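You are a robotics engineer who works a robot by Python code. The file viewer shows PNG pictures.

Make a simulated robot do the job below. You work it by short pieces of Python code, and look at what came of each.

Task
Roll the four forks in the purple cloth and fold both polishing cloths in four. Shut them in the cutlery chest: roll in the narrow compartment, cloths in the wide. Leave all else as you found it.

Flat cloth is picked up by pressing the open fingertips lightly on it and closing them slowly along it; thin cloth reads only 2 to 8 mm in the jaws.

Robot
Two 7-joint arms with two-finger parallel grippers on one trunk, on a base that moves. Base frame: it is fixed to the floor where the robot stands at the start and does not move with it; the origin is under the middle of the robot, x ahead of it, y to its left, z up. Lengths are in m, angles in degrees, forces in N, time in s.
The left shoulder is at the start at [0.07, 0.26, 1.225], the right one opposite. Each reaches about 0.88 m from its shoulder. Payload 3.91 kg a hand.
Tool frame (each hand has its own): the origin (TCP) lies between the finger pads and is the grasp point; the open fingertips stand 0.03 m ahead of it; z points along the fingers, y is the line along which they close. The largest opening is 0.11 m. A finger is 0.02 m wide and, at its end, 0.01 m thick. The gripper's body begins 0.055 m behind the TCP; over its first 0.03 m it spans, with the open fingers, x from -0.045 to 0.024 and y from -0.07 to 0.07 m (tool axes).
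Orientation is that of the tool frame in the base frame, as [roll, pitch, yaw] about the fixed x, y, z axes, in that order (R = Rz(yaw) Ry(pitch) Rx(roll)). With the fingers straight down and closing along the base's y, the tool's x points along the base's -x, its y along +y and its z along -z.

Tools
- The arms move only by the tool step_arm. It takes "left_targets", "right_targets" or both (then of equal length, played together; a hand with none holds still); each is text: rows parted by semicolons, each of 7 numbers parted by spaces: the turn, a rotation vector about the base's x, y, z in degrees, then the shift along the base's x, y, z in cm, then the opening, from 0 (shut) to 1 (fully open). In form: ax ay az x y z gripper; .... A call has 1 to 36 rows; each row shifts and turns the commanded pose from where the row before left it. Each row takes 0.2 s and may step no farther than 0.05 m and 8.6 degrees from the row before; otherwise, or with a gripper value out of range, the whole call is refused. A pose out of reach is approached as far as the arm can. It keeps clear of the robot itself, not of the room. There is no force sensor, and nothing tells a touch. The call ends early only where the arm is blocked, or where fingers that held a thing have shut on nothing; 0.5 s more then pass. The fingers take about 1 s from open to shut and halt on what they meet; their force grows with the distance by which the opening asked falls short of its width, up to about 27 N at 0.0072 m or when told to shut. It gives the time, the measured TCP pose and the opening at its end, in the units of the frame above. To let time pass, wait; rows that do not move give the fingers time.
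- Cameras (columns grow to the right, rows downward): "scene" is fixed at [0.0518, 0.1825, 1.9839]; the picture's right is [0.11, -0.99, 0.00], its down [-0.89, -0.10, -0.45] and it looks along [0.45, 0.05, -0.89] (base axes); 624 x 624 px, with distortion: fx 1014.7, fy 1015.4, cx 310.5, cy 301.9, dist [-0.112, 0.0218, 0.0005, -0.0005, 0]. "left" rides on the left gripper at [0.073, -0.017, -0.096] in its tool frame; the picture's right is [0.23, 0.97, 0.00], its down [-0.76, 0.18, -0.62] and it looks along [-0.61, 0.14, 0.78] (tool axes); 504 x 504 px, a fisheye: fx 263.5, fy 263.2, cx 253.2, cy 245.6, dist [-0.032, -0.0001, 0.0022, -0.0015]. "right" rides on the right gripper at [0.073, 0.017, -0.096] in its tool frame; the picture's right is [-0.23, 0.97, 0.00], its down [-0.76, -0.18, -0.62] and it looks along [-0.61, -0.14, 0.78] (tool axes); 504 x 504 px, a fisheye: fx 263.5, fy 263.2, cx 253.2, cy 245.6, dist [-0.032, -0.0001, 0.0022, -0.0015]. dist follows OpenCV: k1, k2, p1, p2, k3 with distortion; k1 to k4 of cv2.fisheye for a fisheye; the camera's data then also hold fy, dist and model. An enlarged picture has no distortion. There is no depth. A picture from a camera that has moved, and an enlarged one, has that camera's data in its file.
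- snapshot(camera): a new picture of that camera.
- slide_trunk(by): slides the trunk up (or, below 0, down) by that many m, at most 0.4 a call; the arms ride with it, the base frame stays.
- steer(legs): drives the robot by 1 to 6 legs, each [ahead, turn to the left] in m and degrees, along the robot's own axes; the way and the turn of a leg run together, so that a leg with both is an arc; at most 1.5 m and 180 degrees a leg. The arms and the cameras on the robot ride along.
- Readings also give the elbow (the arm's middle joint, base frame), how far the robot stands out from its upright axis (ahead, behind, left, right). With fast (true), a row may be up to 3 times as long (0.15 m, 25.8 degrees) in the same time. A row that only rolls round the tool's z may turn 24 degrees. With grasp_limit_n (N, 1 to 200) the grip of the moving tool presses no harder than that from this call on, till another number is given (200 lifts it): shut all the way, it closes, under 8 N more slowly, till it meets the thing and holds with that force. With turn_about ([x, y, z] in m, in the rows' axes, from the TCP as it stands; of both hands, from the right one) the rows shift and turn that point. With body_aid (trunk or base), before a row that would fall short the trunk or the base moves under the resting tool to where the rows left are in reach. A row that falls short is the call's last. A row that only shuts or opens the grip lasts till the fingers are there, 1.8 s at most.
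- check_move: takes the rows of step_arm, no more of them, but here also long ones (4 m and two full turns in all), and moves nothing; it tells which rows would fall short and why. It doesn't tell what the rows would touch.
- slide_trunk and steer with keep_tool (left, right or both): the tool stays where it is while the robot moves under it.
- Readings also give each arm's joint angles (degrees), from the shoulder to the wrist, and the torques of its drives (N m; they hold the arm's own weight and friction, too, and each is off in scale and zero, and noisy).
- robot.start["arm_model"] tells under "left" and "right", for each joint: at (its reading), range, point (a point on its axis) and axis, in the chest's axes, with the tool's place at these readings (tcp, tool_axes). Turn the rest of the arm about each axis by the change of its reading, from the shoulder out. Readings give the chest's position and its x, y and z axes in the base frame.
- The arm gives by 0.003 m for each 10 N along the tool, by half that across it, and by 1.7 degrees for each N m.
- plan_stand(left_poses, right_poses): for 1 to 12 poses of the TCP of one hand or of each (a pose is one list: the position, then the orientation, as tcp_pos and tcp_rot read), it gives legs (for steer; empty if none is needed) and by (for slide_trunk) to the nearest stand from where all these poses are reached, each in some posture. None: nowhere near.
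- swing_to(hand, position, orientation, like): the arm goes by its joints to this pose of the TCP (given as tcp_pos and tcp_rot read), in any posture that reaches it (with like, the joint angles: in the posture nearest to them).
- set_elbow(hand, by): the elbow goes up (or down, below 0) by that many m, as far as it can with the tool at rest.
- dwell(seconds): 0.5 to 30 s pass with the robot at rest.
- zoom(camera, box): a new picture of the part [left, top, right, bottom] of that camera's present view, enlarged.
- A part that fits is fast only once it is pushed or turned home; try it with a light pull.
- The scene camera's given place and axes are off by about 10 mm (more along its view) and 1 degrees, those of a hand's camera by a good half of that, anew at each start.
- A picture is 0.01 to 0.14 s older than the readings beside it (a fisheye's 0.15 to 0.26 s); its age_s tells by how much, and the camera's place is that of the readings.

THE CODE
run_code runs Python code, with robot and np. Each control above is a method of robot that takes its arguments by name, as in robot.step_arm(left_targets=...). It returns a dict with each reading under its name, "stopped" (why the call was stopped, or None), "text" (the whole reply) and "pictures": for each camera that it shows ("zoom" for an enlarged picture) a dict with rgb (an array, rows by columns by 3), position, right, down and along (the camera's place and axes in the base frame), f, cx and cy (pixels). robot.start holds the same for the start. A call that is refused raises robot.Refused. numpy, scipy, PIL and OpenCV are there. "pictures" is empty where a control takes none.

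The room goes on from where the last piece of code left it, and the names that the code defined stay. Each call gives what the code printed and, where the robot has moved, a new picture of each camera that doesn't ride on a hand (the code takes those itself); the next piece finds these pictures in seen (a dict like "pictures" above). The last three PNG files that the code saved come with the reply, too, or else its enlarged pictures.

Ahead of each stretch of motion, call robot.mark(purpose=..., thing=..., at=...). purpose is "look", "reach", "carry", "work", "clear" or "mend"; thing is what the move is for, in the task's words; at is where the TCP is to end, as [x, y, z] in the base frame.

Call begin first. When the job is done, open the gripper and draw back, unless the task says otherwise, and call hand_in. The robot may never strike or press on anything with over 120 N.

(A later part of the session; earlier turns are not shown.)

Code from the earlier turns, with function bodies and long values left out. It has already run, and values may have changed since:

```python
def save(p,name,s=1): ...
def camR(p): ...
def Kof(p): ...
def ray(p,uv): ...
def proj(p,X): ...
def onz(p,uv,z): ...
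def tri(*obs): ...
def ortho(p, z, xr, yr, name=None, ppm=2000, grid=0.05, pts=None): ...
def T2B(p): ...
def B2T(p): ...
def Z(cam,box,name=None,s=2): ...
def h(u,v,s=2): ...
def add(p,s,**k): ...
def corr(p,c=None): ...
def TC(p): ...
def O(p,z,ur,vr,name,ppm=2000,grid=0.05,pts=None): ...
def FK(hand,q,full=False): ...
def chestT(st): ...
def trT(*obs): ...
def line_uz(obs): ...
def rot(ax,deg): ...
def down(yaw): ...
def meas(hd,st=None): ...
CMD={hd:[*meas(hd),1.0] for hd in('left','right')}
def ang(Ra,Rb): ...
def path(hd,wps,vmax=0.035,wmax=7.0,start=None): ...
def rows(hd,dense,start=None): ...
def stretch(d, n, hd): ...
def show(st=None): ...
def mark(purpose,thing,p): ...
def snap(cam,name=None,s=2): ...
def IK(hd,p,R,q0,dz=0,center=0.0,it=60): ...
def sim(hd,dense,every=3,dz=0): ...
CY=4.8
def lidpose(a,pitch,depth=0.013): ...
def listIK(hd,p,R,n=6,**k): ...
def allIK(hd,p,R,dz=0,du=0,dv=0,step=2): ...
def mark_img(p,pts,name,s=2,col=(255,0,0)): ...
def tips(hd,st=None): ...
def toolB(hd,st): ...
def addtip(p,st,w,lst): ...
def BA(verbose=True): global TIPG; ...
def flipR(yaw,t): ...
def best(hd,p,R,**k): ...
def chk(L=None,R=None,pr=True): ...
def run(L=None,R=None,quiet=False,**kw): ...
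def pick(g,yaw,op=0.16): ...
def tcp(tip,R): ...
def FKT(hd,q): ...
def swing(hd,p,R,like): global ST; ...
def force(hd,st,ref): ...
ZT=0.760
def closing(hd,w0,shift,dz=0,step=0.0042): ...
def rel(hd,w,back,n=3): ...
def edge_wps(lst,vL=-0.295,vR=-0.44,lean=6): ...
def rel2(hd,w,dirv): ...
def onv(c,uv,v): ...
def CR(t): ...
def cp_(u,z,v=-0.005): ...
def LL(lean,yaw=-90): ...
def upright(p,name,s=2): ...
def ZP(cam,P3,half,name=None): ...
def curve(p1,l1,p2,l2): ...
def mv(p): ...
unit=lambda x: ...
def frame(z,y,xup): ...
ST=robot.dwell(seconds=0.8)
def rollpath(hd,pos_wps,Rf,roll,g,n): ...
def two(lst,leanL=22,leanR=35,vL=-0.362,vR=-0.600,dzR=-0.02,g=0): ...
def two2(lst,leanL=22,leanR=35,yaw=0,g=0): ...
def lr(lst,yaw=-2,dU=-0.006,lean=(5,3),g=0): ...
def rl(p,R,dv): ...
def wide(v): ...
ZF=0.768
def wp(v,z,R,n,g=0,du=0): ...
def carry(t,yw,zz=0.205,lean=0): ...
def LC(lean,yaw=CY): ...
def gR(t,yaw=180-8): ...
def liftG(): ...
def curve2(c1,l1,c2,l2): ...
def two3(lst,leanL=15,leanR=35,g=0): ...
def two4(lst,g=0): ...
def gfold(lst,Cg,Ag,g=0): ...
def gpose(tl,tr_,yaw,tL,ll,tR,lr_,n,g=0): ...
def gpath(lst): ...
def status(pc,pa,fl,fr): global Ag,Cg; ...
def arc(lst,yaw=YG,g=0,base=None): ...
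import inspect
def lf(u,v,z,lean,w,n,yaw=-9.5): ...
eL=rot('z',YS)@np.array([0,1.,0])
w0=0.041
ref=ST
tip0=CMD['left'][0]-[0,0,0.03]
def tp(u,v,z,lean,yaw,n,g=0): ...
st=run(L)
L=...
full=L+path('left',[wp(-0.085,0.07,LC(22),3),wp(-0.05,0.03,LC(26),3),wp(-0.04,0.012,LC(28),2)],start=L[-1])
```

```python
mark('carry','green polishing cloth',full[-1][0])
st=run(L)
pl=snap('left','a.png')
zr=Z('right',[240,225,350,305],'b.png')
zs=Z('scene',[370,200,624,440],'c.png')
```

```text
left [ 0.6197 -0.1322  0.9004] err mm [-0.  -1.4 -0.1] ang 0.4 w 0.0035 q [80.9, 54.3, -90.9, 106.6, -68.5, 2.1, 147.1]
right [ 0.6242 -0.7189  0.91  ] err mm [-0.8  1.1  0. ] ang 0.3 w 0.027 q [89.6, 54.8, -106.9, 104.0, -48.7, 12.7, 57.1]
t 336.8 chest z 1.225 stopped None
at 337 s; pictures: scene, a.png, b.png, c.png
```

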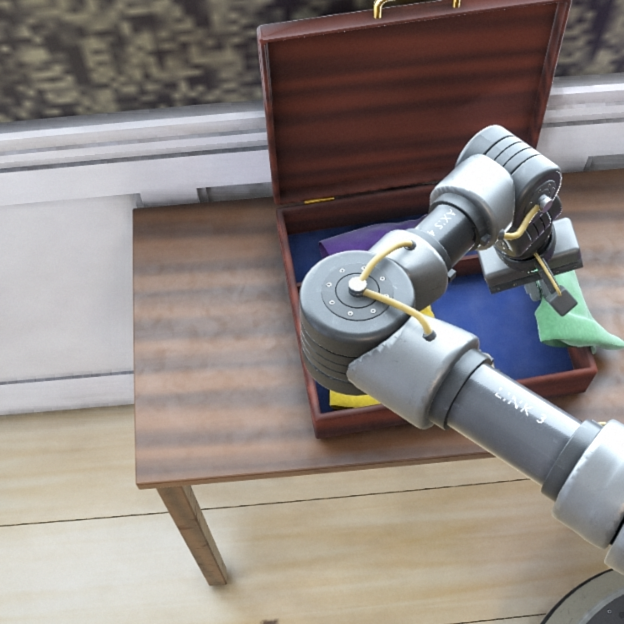

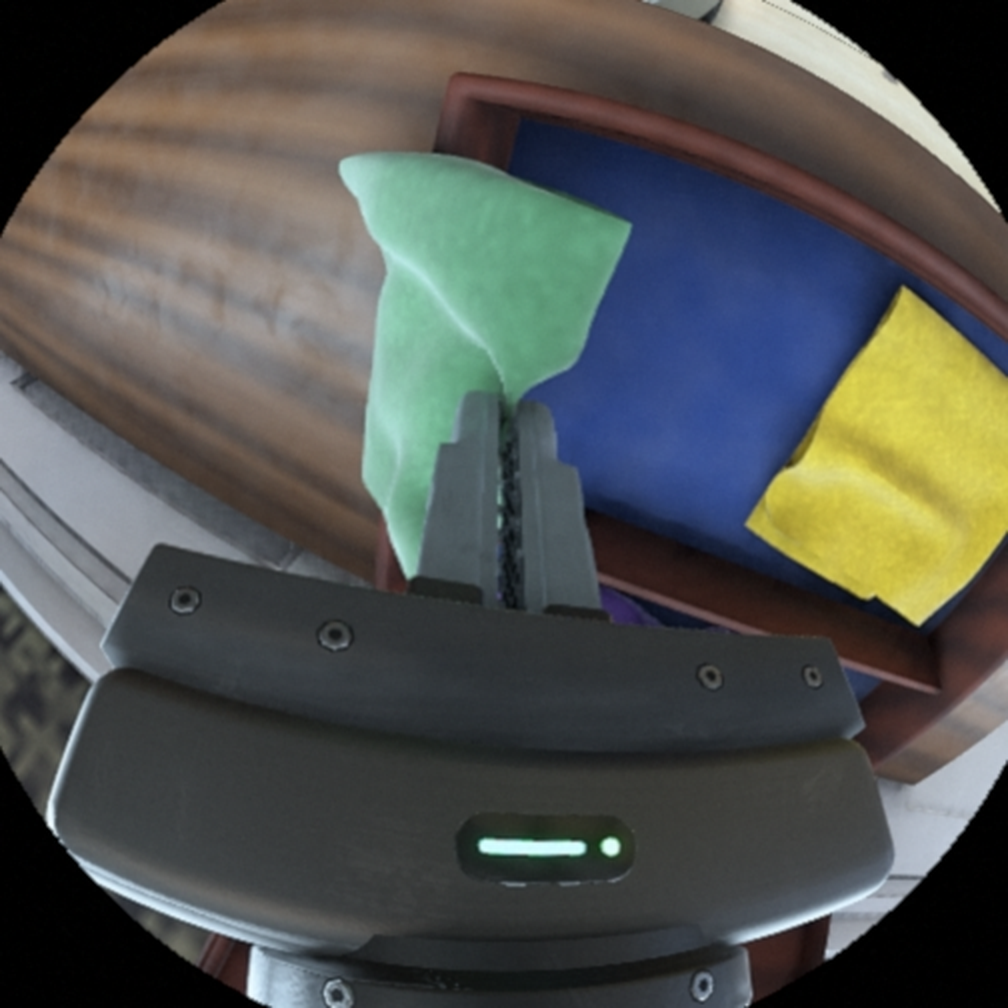

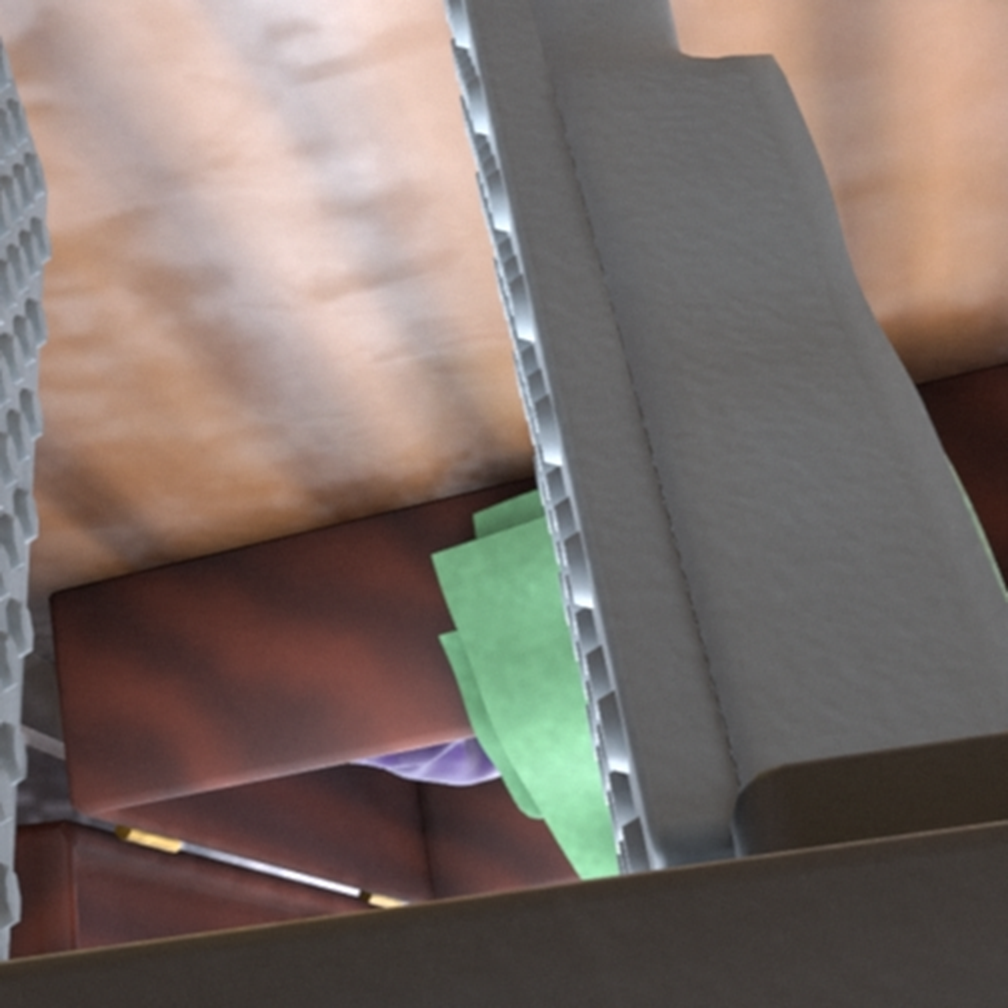

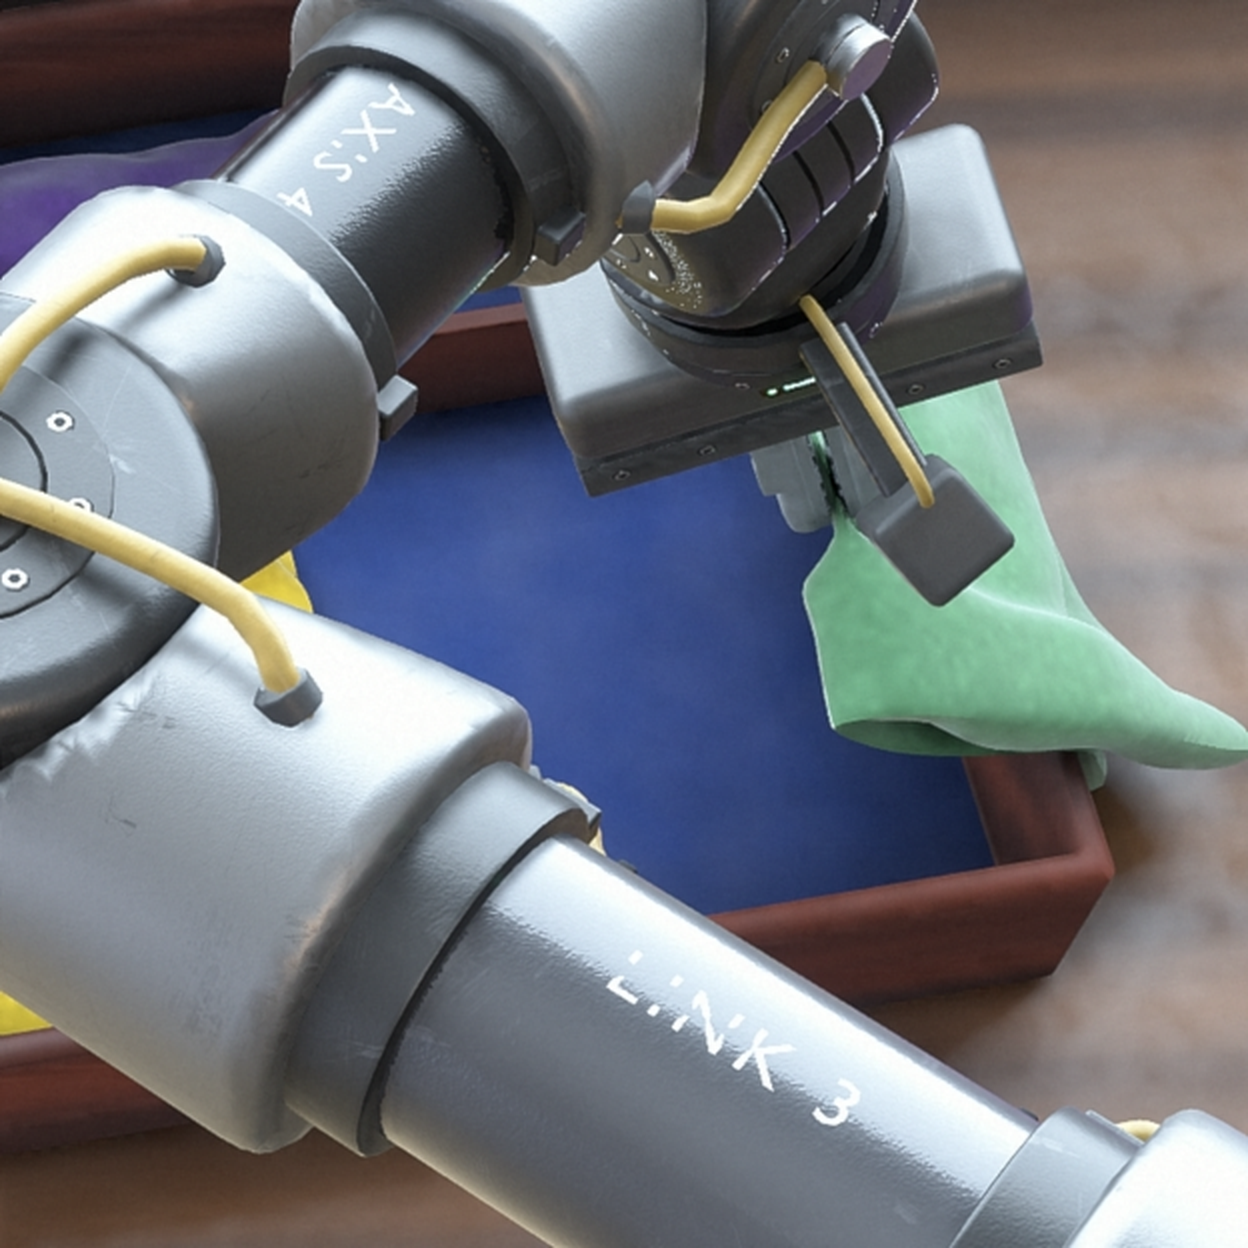

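```python
print('near spine corner',trT((pl,h(630,225)),(zs,h(835,727))))
print('near top tail',trT((pl,h(341,165)),(zs,h(1247,745))))
print('chest FR inner top',trT((pl,h(466,98)),(zs,h(1072,855))))
print('far top tail',trT((pl,h(363,482)),(zr,h(432,555))))
for q in[(475,515),(432,555),(440,635),(535,818)]:
    c=TC(zr); P1=onz(c,h(*q),0.70); P0=onz(c,h(*q),0.90)
    for v in(-0.205,-0.22):
        t=(v-P0[1])/(P1[1]-P0[1]); print(q,v,np.round(P0+t*(P1-P0),3))
O(pl,0.83,(0.50,0.76),(-0.28,0.04),'a.png',3000,0.02)
O(pl,ZF+0.004,(0.50,0.76),(-0.28,0.04),'b.png',3000,0.02)
```

```text
near spine corner (array([ 0.5555, -0.1299,  0.8686]), array([0.0006, 0.0006]))
near top tail (array([ 0.5738, -0.2608,  0.7916]), array([0.0016, 0.0016]))
chest FR inner top (array([ 0.5343, -0.1982,  0.8214]), array([0.0011, 0.0011]))
far top tail (array([ 0.7164, -0.2124,  0.7932]), array([0.0173, 0.0173]))
(475, 515) -0.205 [ 0.691 -0.205  0.77 ]
(475, 515) -0.22 [ 0.689 -0.22   0.775]
(432, 555) -0.205 [ 0.705 -0.205  0.779]
(432, 555) -0.22 [ 0.703 -0.22   0.783]
(440, 635) -0.205 [ 0.707 -0.205  0.802]
(440, 635) -0.22 [ 0.704 -0.22   0.806]
(535, 818) -0.205 [ 0.69  -0.205  0.857]
(535, 818) -0.22 [ 0.687 -0.22   0.859]
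at 337 s; pictures: a.png, b.png
```

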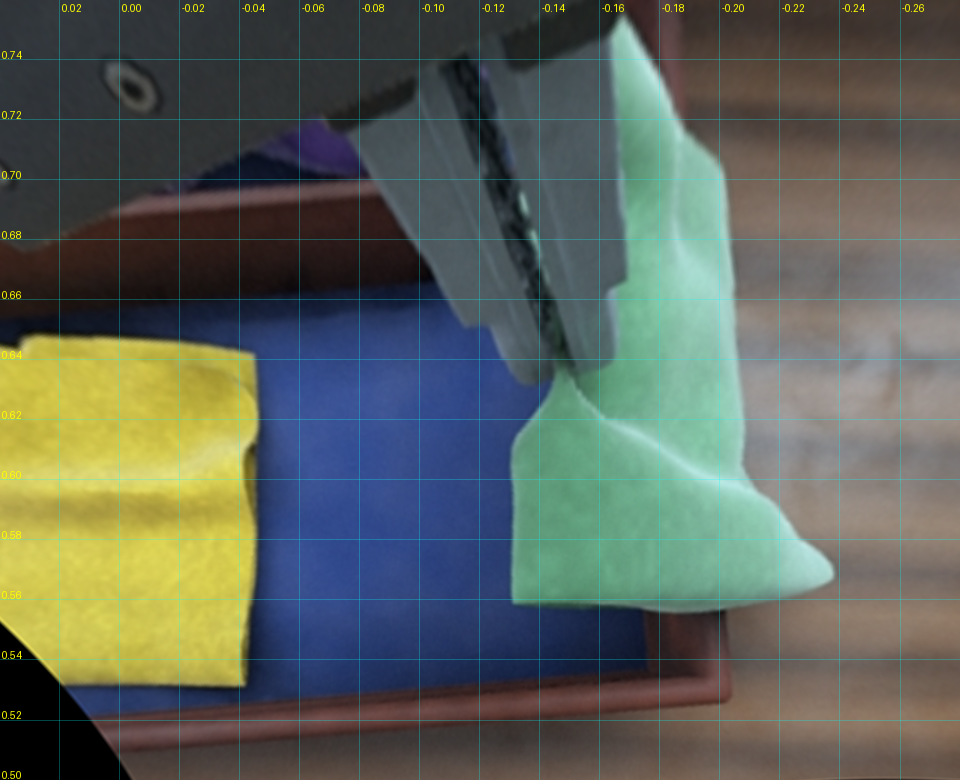

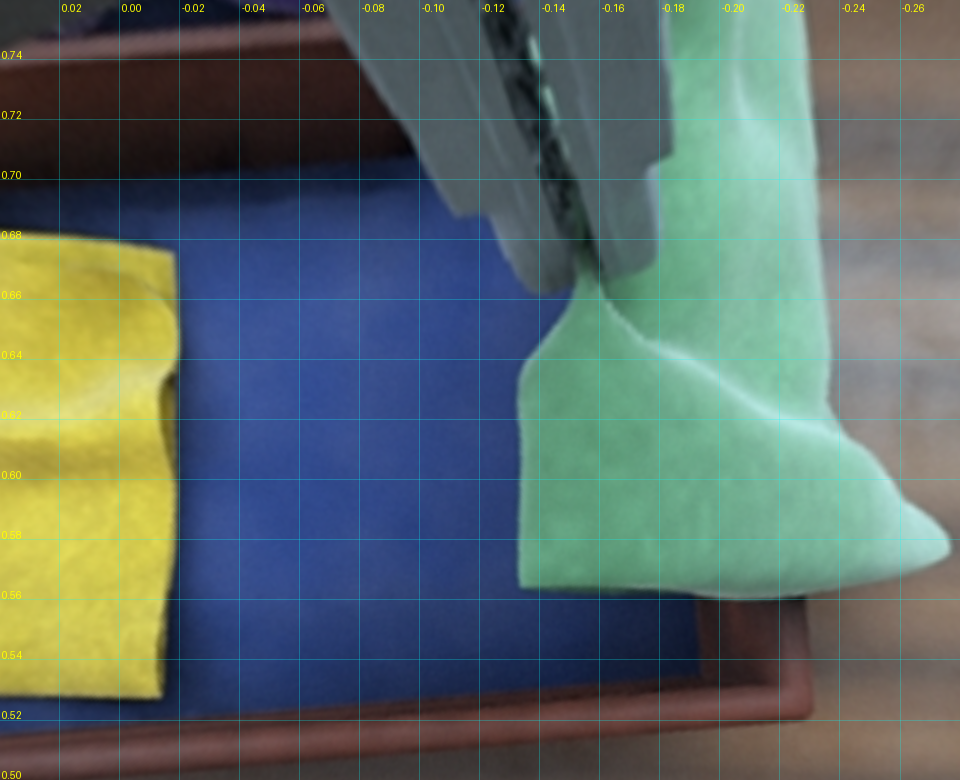

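```python
L=path('left',[wp(-0.098,0.068,LC(22),3,du=-0.007),wp(-0.062,0.032,LC(26),4,du=-0.008),wp(-0.032,0.015,LC(28),4,du=-0.008)])
print(chk(L,None,True))
mark('carry','green polishing cloth',L[-1][0])
st=run(L)
pl=snap('left','a.png')
O(pl,ZF+0.006,(0.50,0.76),(-0.22,0.06),'b.png',3400,0.02)
zs=Z('scene',[370,200,624,440],'c.png')
```

```text
every row is in reach
True
left [ 0.6026 -0.0191  0.8091] err mm [ 0.3 -1.2 -0.4] ang 0.5 w 0.0032 q [66.9, 64.6, -92.4, 88.4, -53.3, 15.5, 118.6]
right [ 0.6241 -0.7188  0.9099] err mm [-0.9  1.2 -0.1] ang 0.4 w 0.027 q [89.6, 54.8, -106.9, 104.0, -48.7, 12.7, 57.1]
t 340.0 chest z 1.225 stopped None
at 340 s; pictures: scene, a.png, b.png, c.png
```

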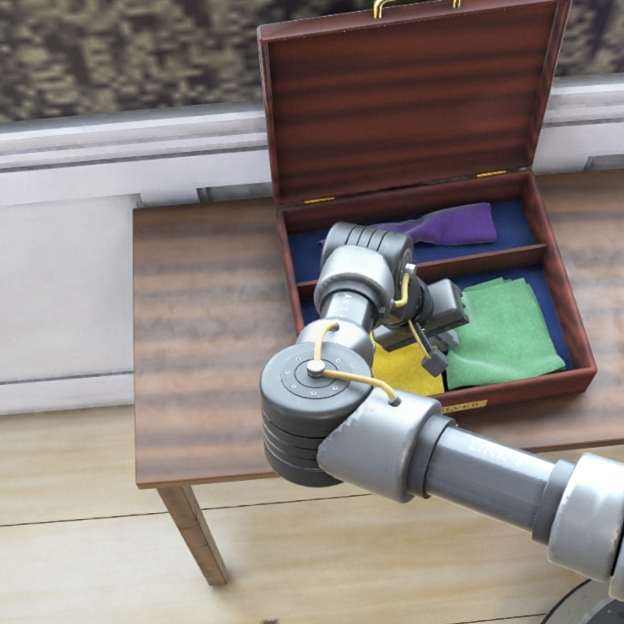

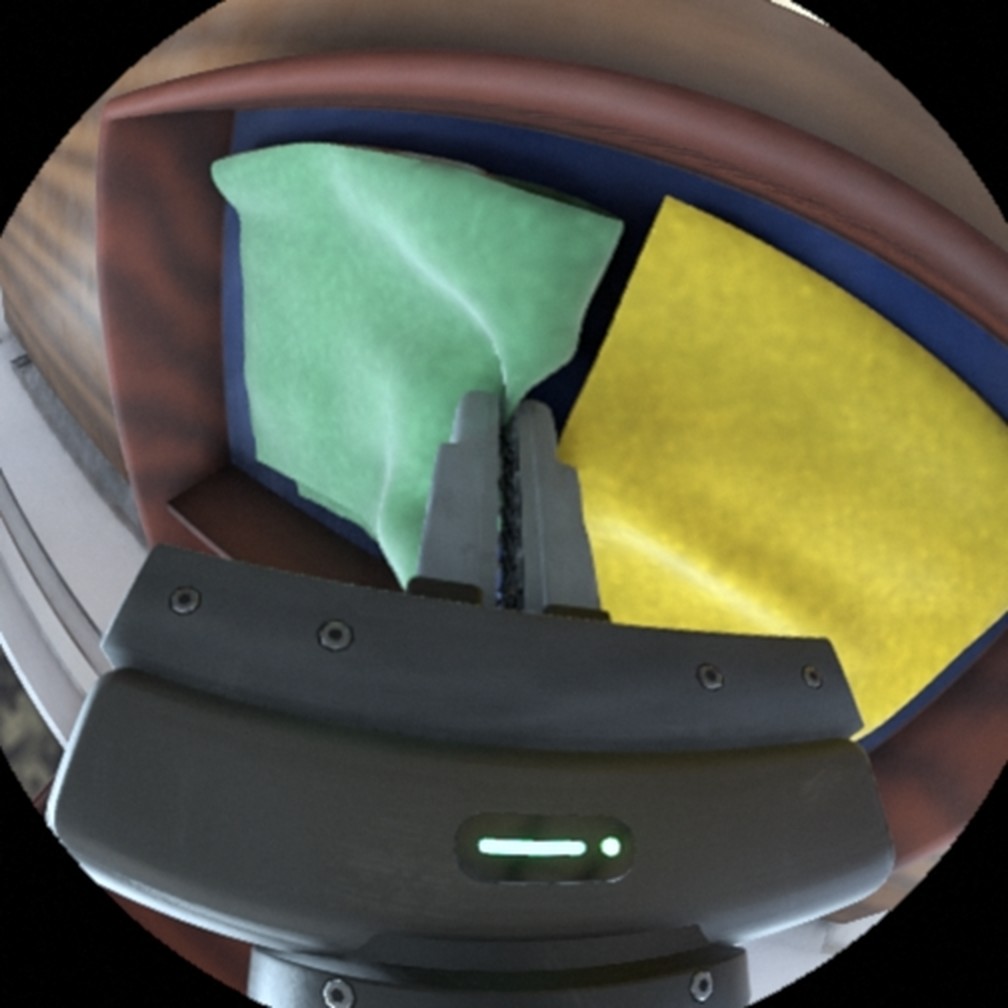

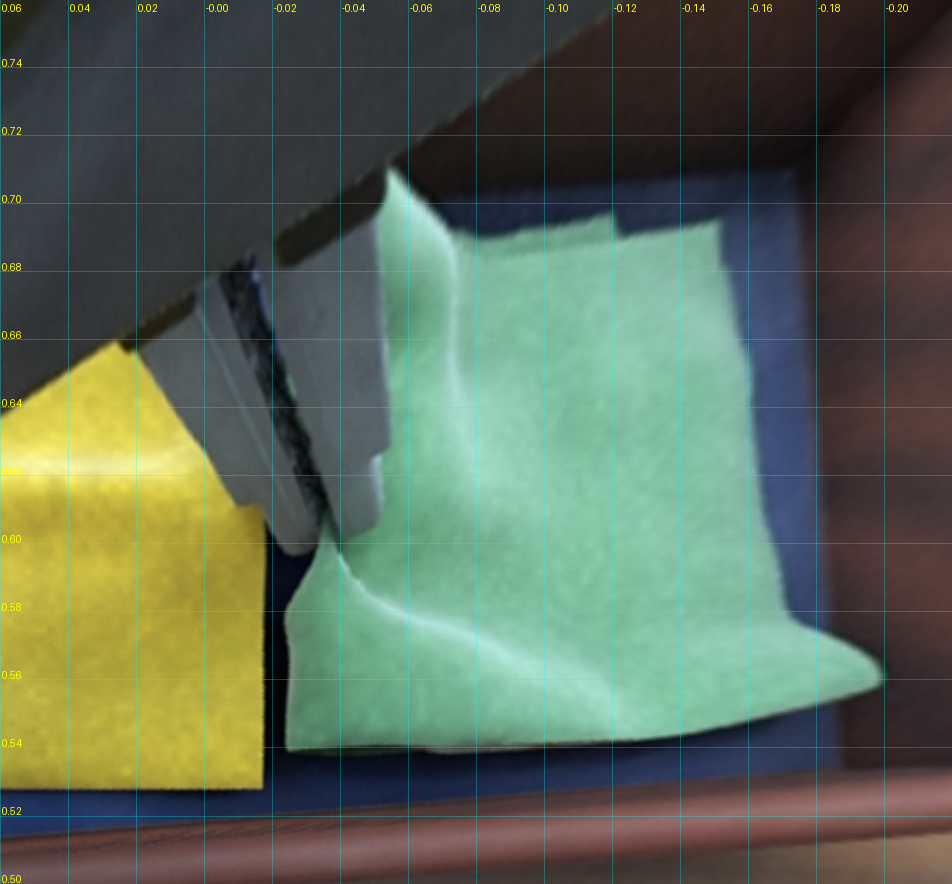

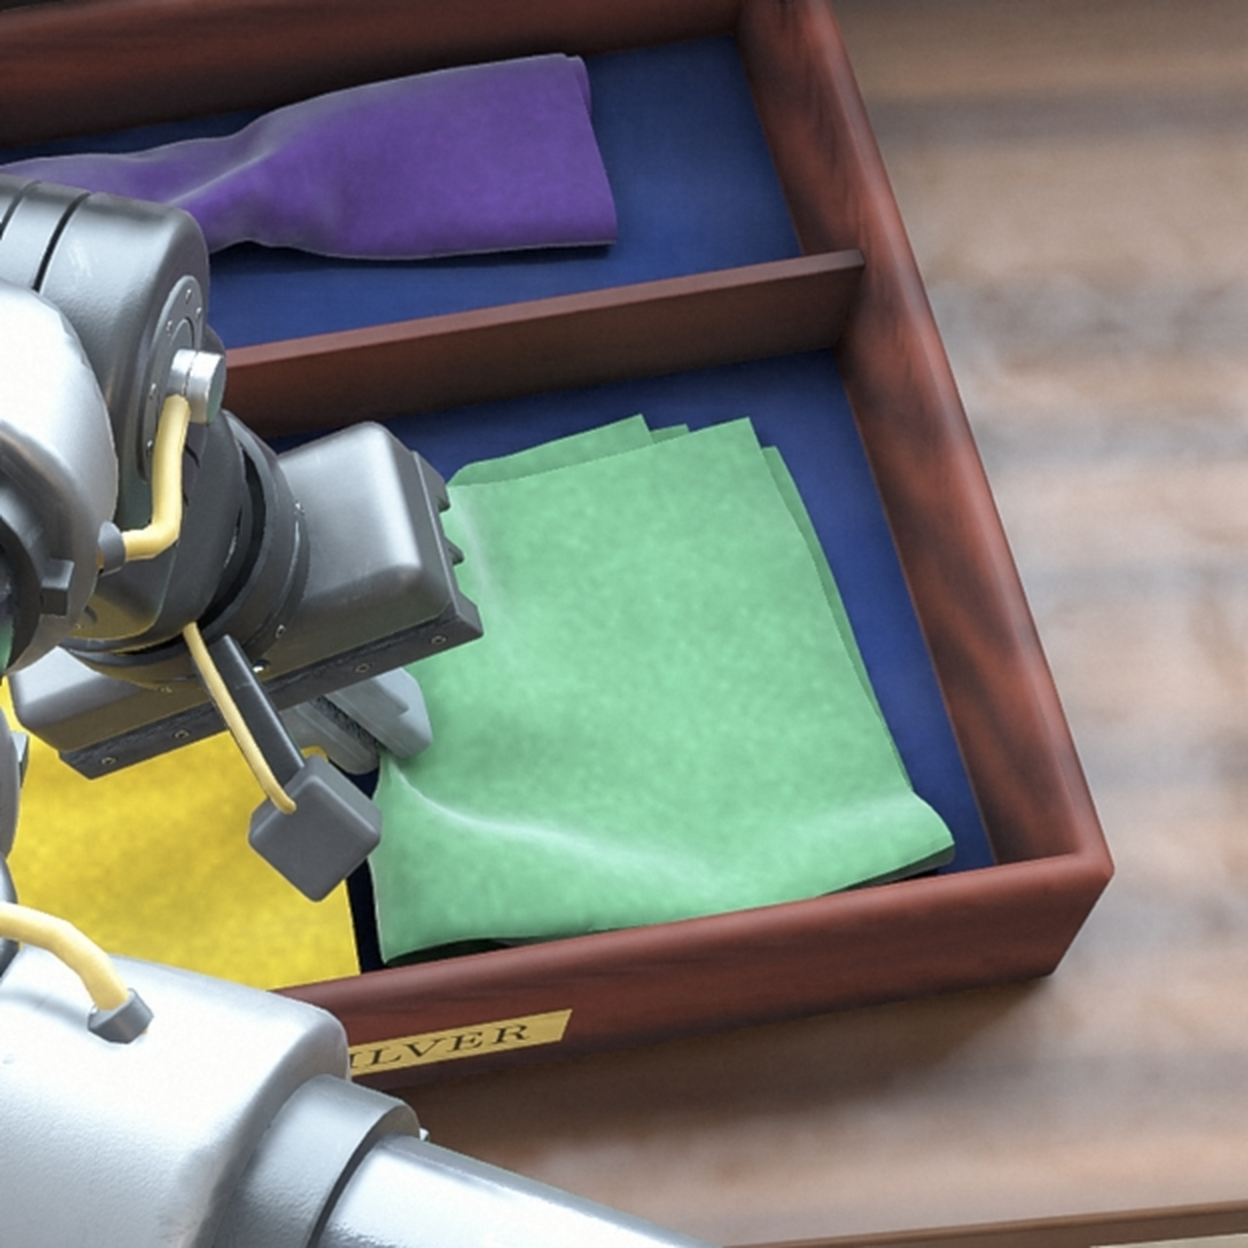

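```python
p,R,_=CMD['left']; ax=-R[:,2]
L=[(p,R,0.012/0.11),(p+ax*0.002,R,0.018/0.11)]
L+=path('left',[(p+ax*0.016+[0,0.002,0.002],R,0.02/0.11,2),(p+ax*0.035+[0,0,0.02],LC(20),0.024/0.11,3)],start=L[-1])
mark('clear','green polishing cloth',L[-1][0])
st=run(L)
pl=snap('left','a.png')
O(pl,ZF+0.006,(0.50,0.76),(-0.22,0.06),'b.png',3400,0.02)
zs=Z('scene',[400,230,600,430],'c.png')
```

```text
left [ 0.601  -0.0038  0.8598] err mm [ 0.1 -2.2 -0.6] ang 0.4 w 0.0245 q [76.3, 67.0, -93.8, 95.6, -62.8, 9.6, 123.9]
right [ 0.6242 -0.7188  0.9099] err mm [-0.8  1.2 -0.1] ang 0.4 w 0.027 q [89.6, 54.8, -106.9, 104.0, -48.8, 12.7, 57.2]
t 347.4 chest z 1.2244 stopped None
at 347 s; pictures: scene, a.png, b.png, c.png
```

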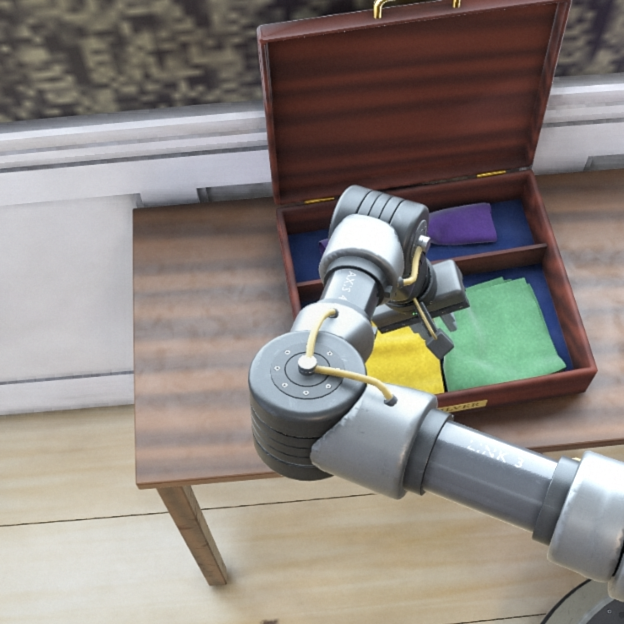

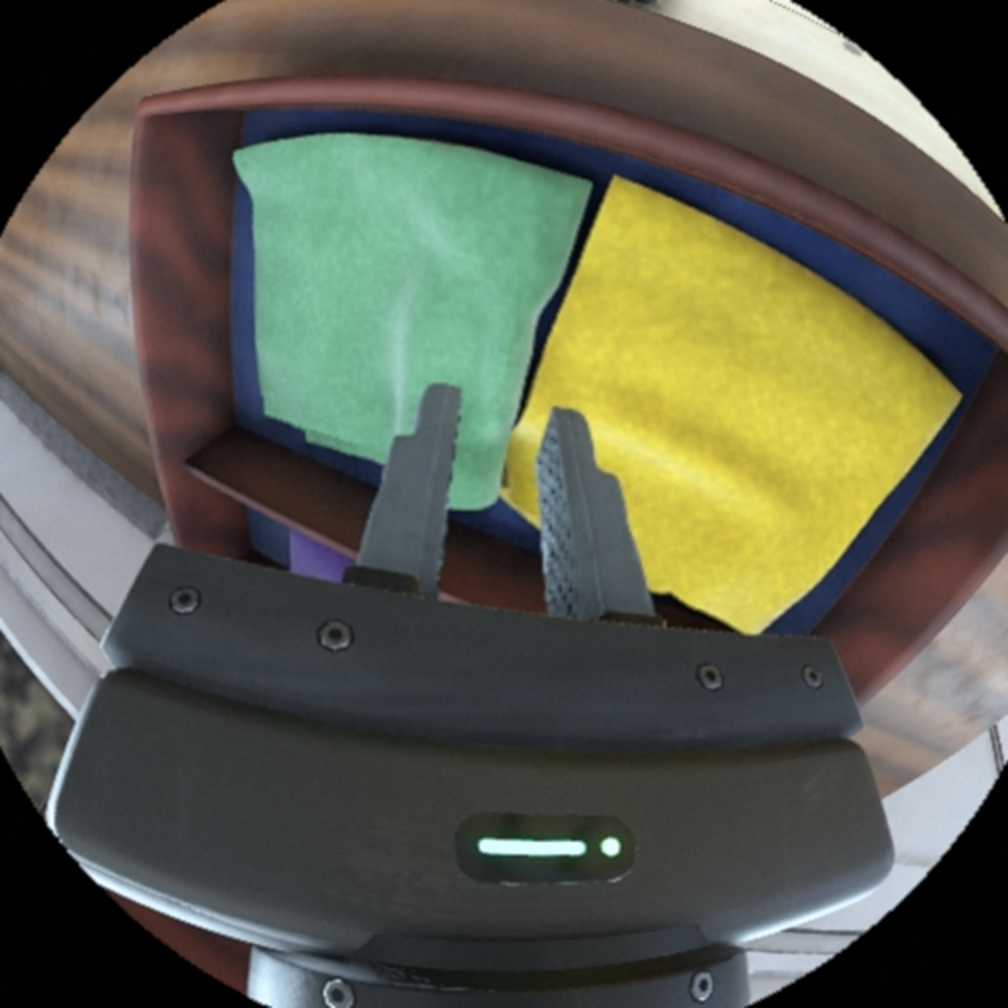

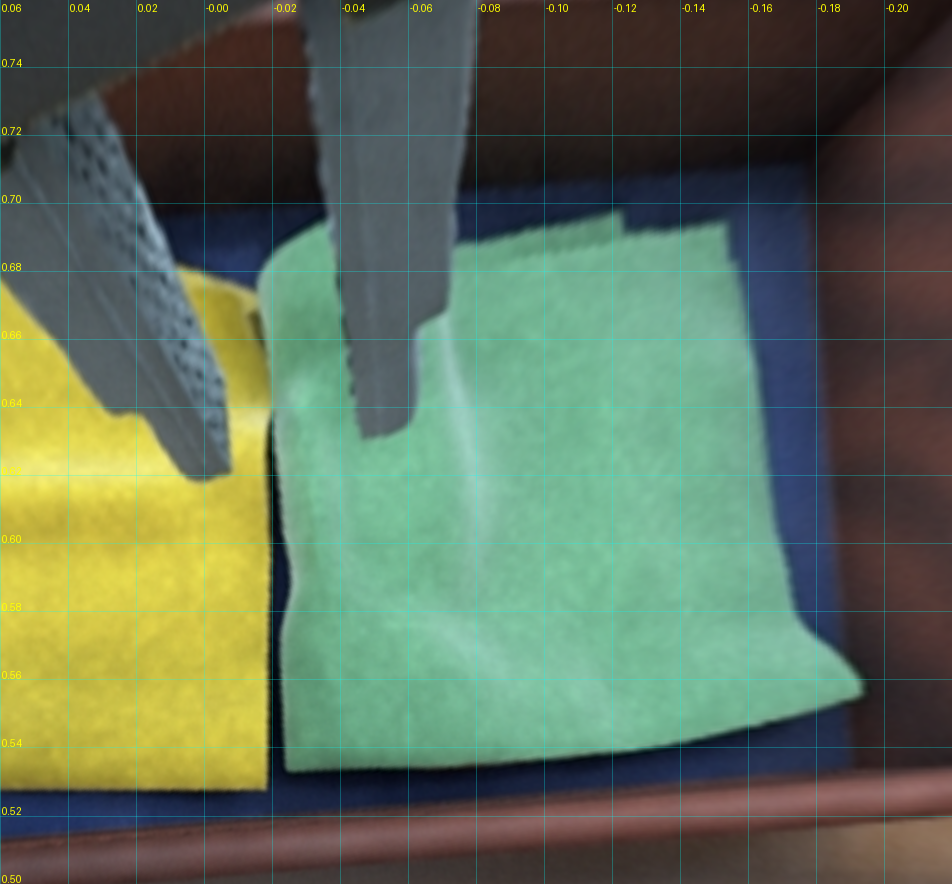

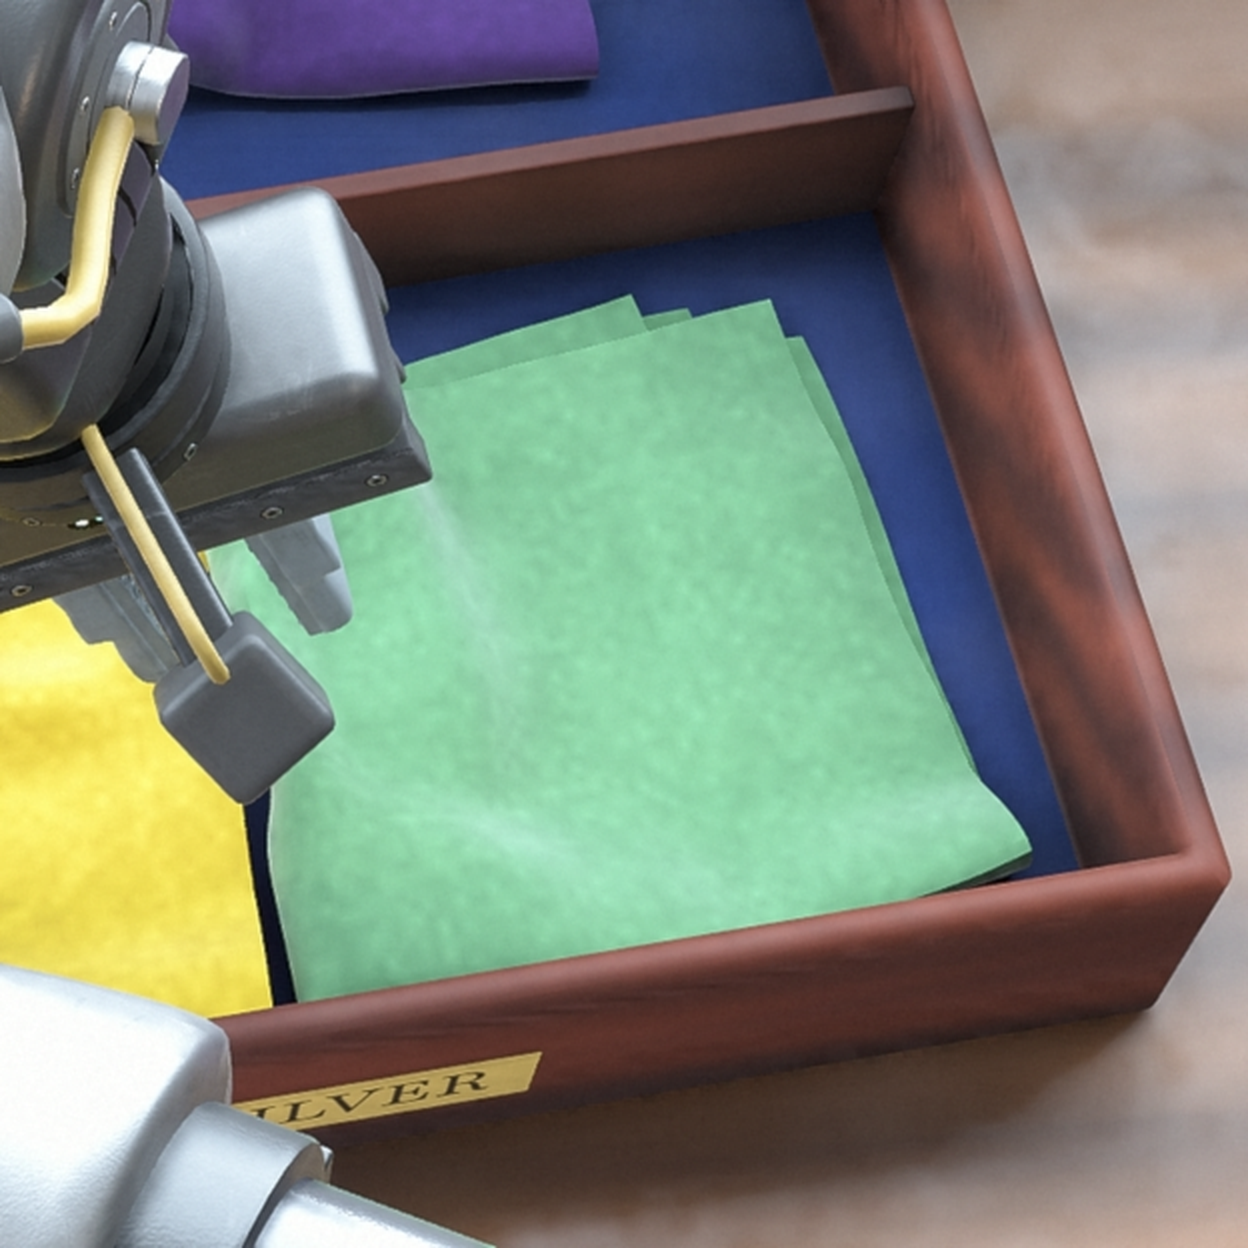

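```python
def tf(u,v,z,lean,n,g=0.05,yaw=CY):
    R=LC(lean,yaw);return (tcp(np.array([u,v,ZF+z]),R),R,g,n)
ref=ST
L=path('left',[tf(0.640,-0.09,0.04,8,4),tf(0.650,-0.113,0.013,3,3),tf(0.650,-0.113,0.0035,3,2)])
nxt=path('left',[tf(0.656,-0.095,0.0035,3,5),tf(0.657,-0.085,0.011,3,2),tf(0.658,-0.04,0.013,3,4)],start=L[-1])
print(chk(L+nxt,None,True))
mark('work','green polishing cloth',nxt[4][0])
st=run(L)
print(force('left',st,ref))
pl=snap('left','a.png')
O(pl,ZF+0.005,(0.50,0.76),(-0.22,0.06),'b.png',3400,0.02)
zs=Z('scene',[400,230,600,430],'c.png')
```

```text
every row is in reach
True
left [ 0.6495 -0.1142  0.8026] err mm [-0.4 -2.7  1.1] ang 0.3 w 0.0047 q [75.3, 42.3, -98.0, 89.3, -69.7, -8.9, 141.7]
right [ 0.6238 -0.7188  0.9101] err mm [-1.2  1.2  0.1] ang 0.4 w 0.027 q [89.5, 54.7, -106.9, 103.9, -48.7, 12.6, 57.1]
t 349.4 chest z 1.2259 stopped None
[-1.9  0.5 -2.1]
at 350 s; pictures: scene, a.png, b.png, c.png
```

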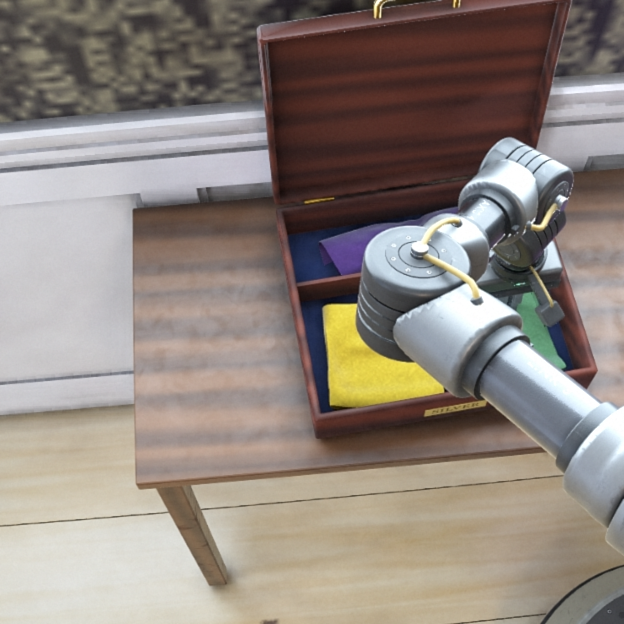

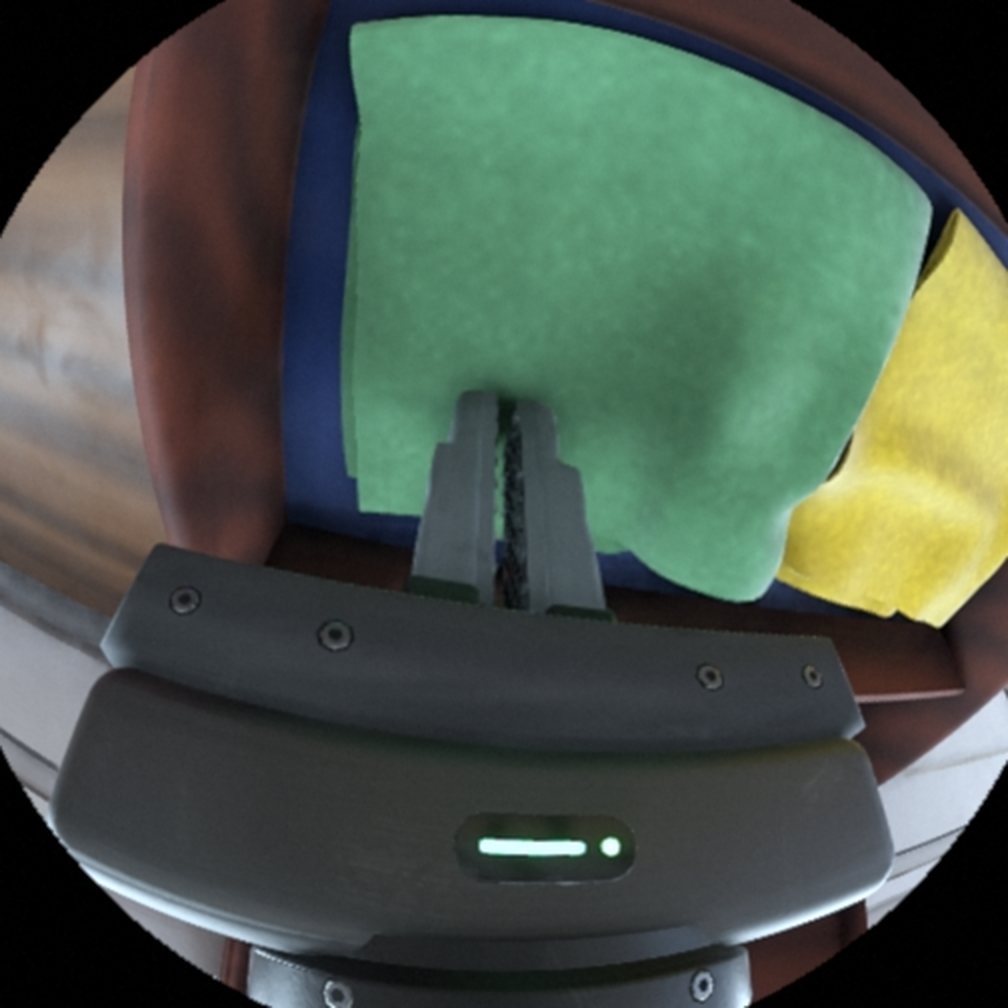

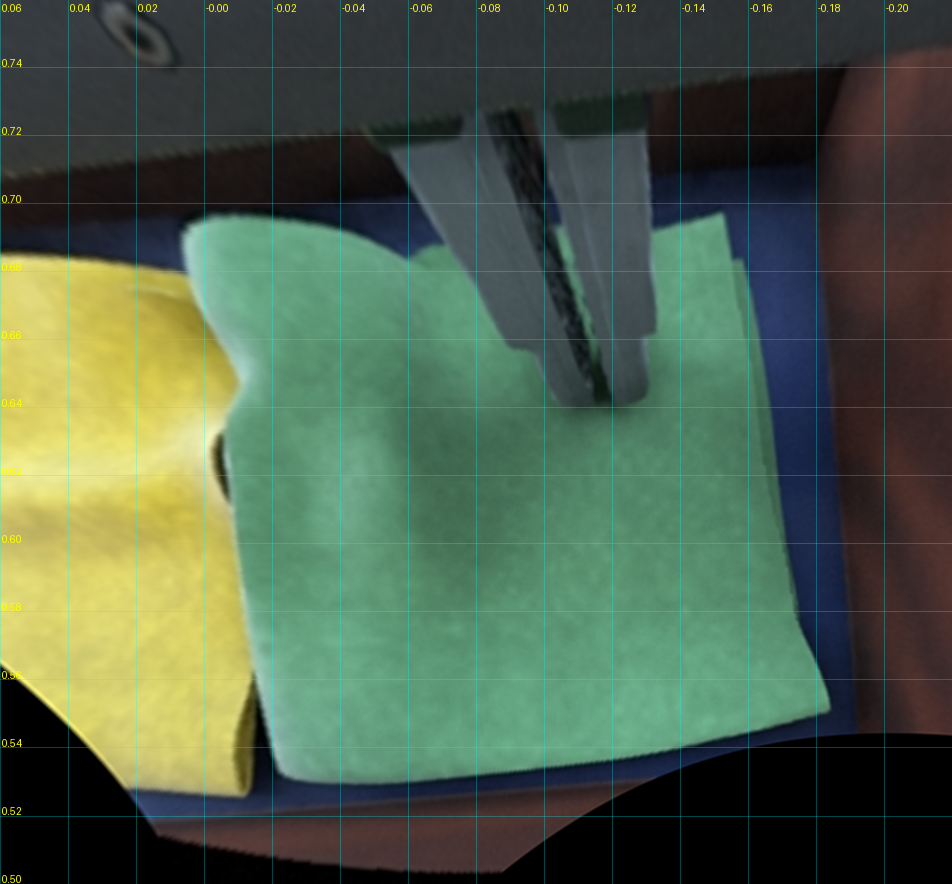

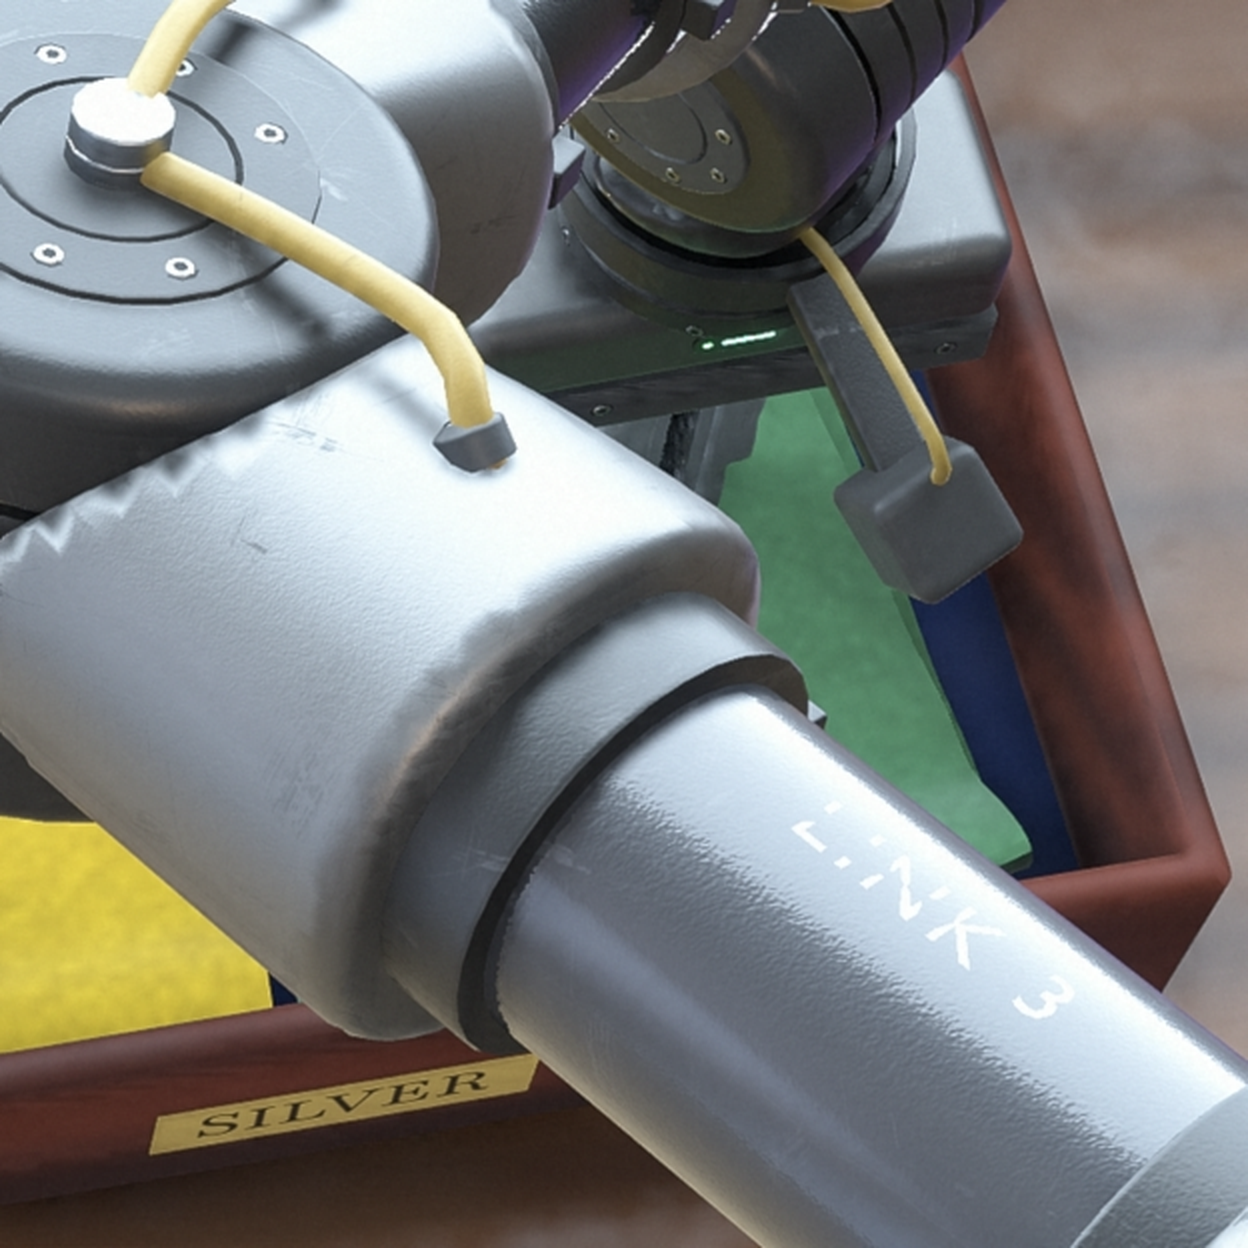

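```python
ref=ST
L=path('left',[tf(0.650,-0.113,0.002,3,1),tf(0.654,-0.096,0.002,3,5)])
mark('work','green polishing cloth',L[-1][0])
st=run(L)
print(force('left',st,ref))
pl=snap('left','a.png')
O(pl,ZF+0.005,(0.50,0.76),(-0.22,0.06),'b.png',3400,0.02)
zl=Z('left',[130,180,330,310],'c.png')
```

```text
left [ 0.6537 -0.099   0.8025] err mm [-0.2 -4.6  2.5] ang 0.3 w 0.0045 q [75.2, 43.6, -97.9, 87.7, -69.1, -8.0, 138.7]
right [ 0.6236 -0.7195  0.91  ] err mm [-1.4  0.5  0. ] ang 0.3 w 0.027 q [89.5, 54.7, -106.9, 103.9, -48.7, 12.6, 57.1]
t 351.1 chest z 1.2258 stopped None
[ 0.4 -3.5  0.1]
at 351 s; pictures: scene, a.png, b.png, c.png
```

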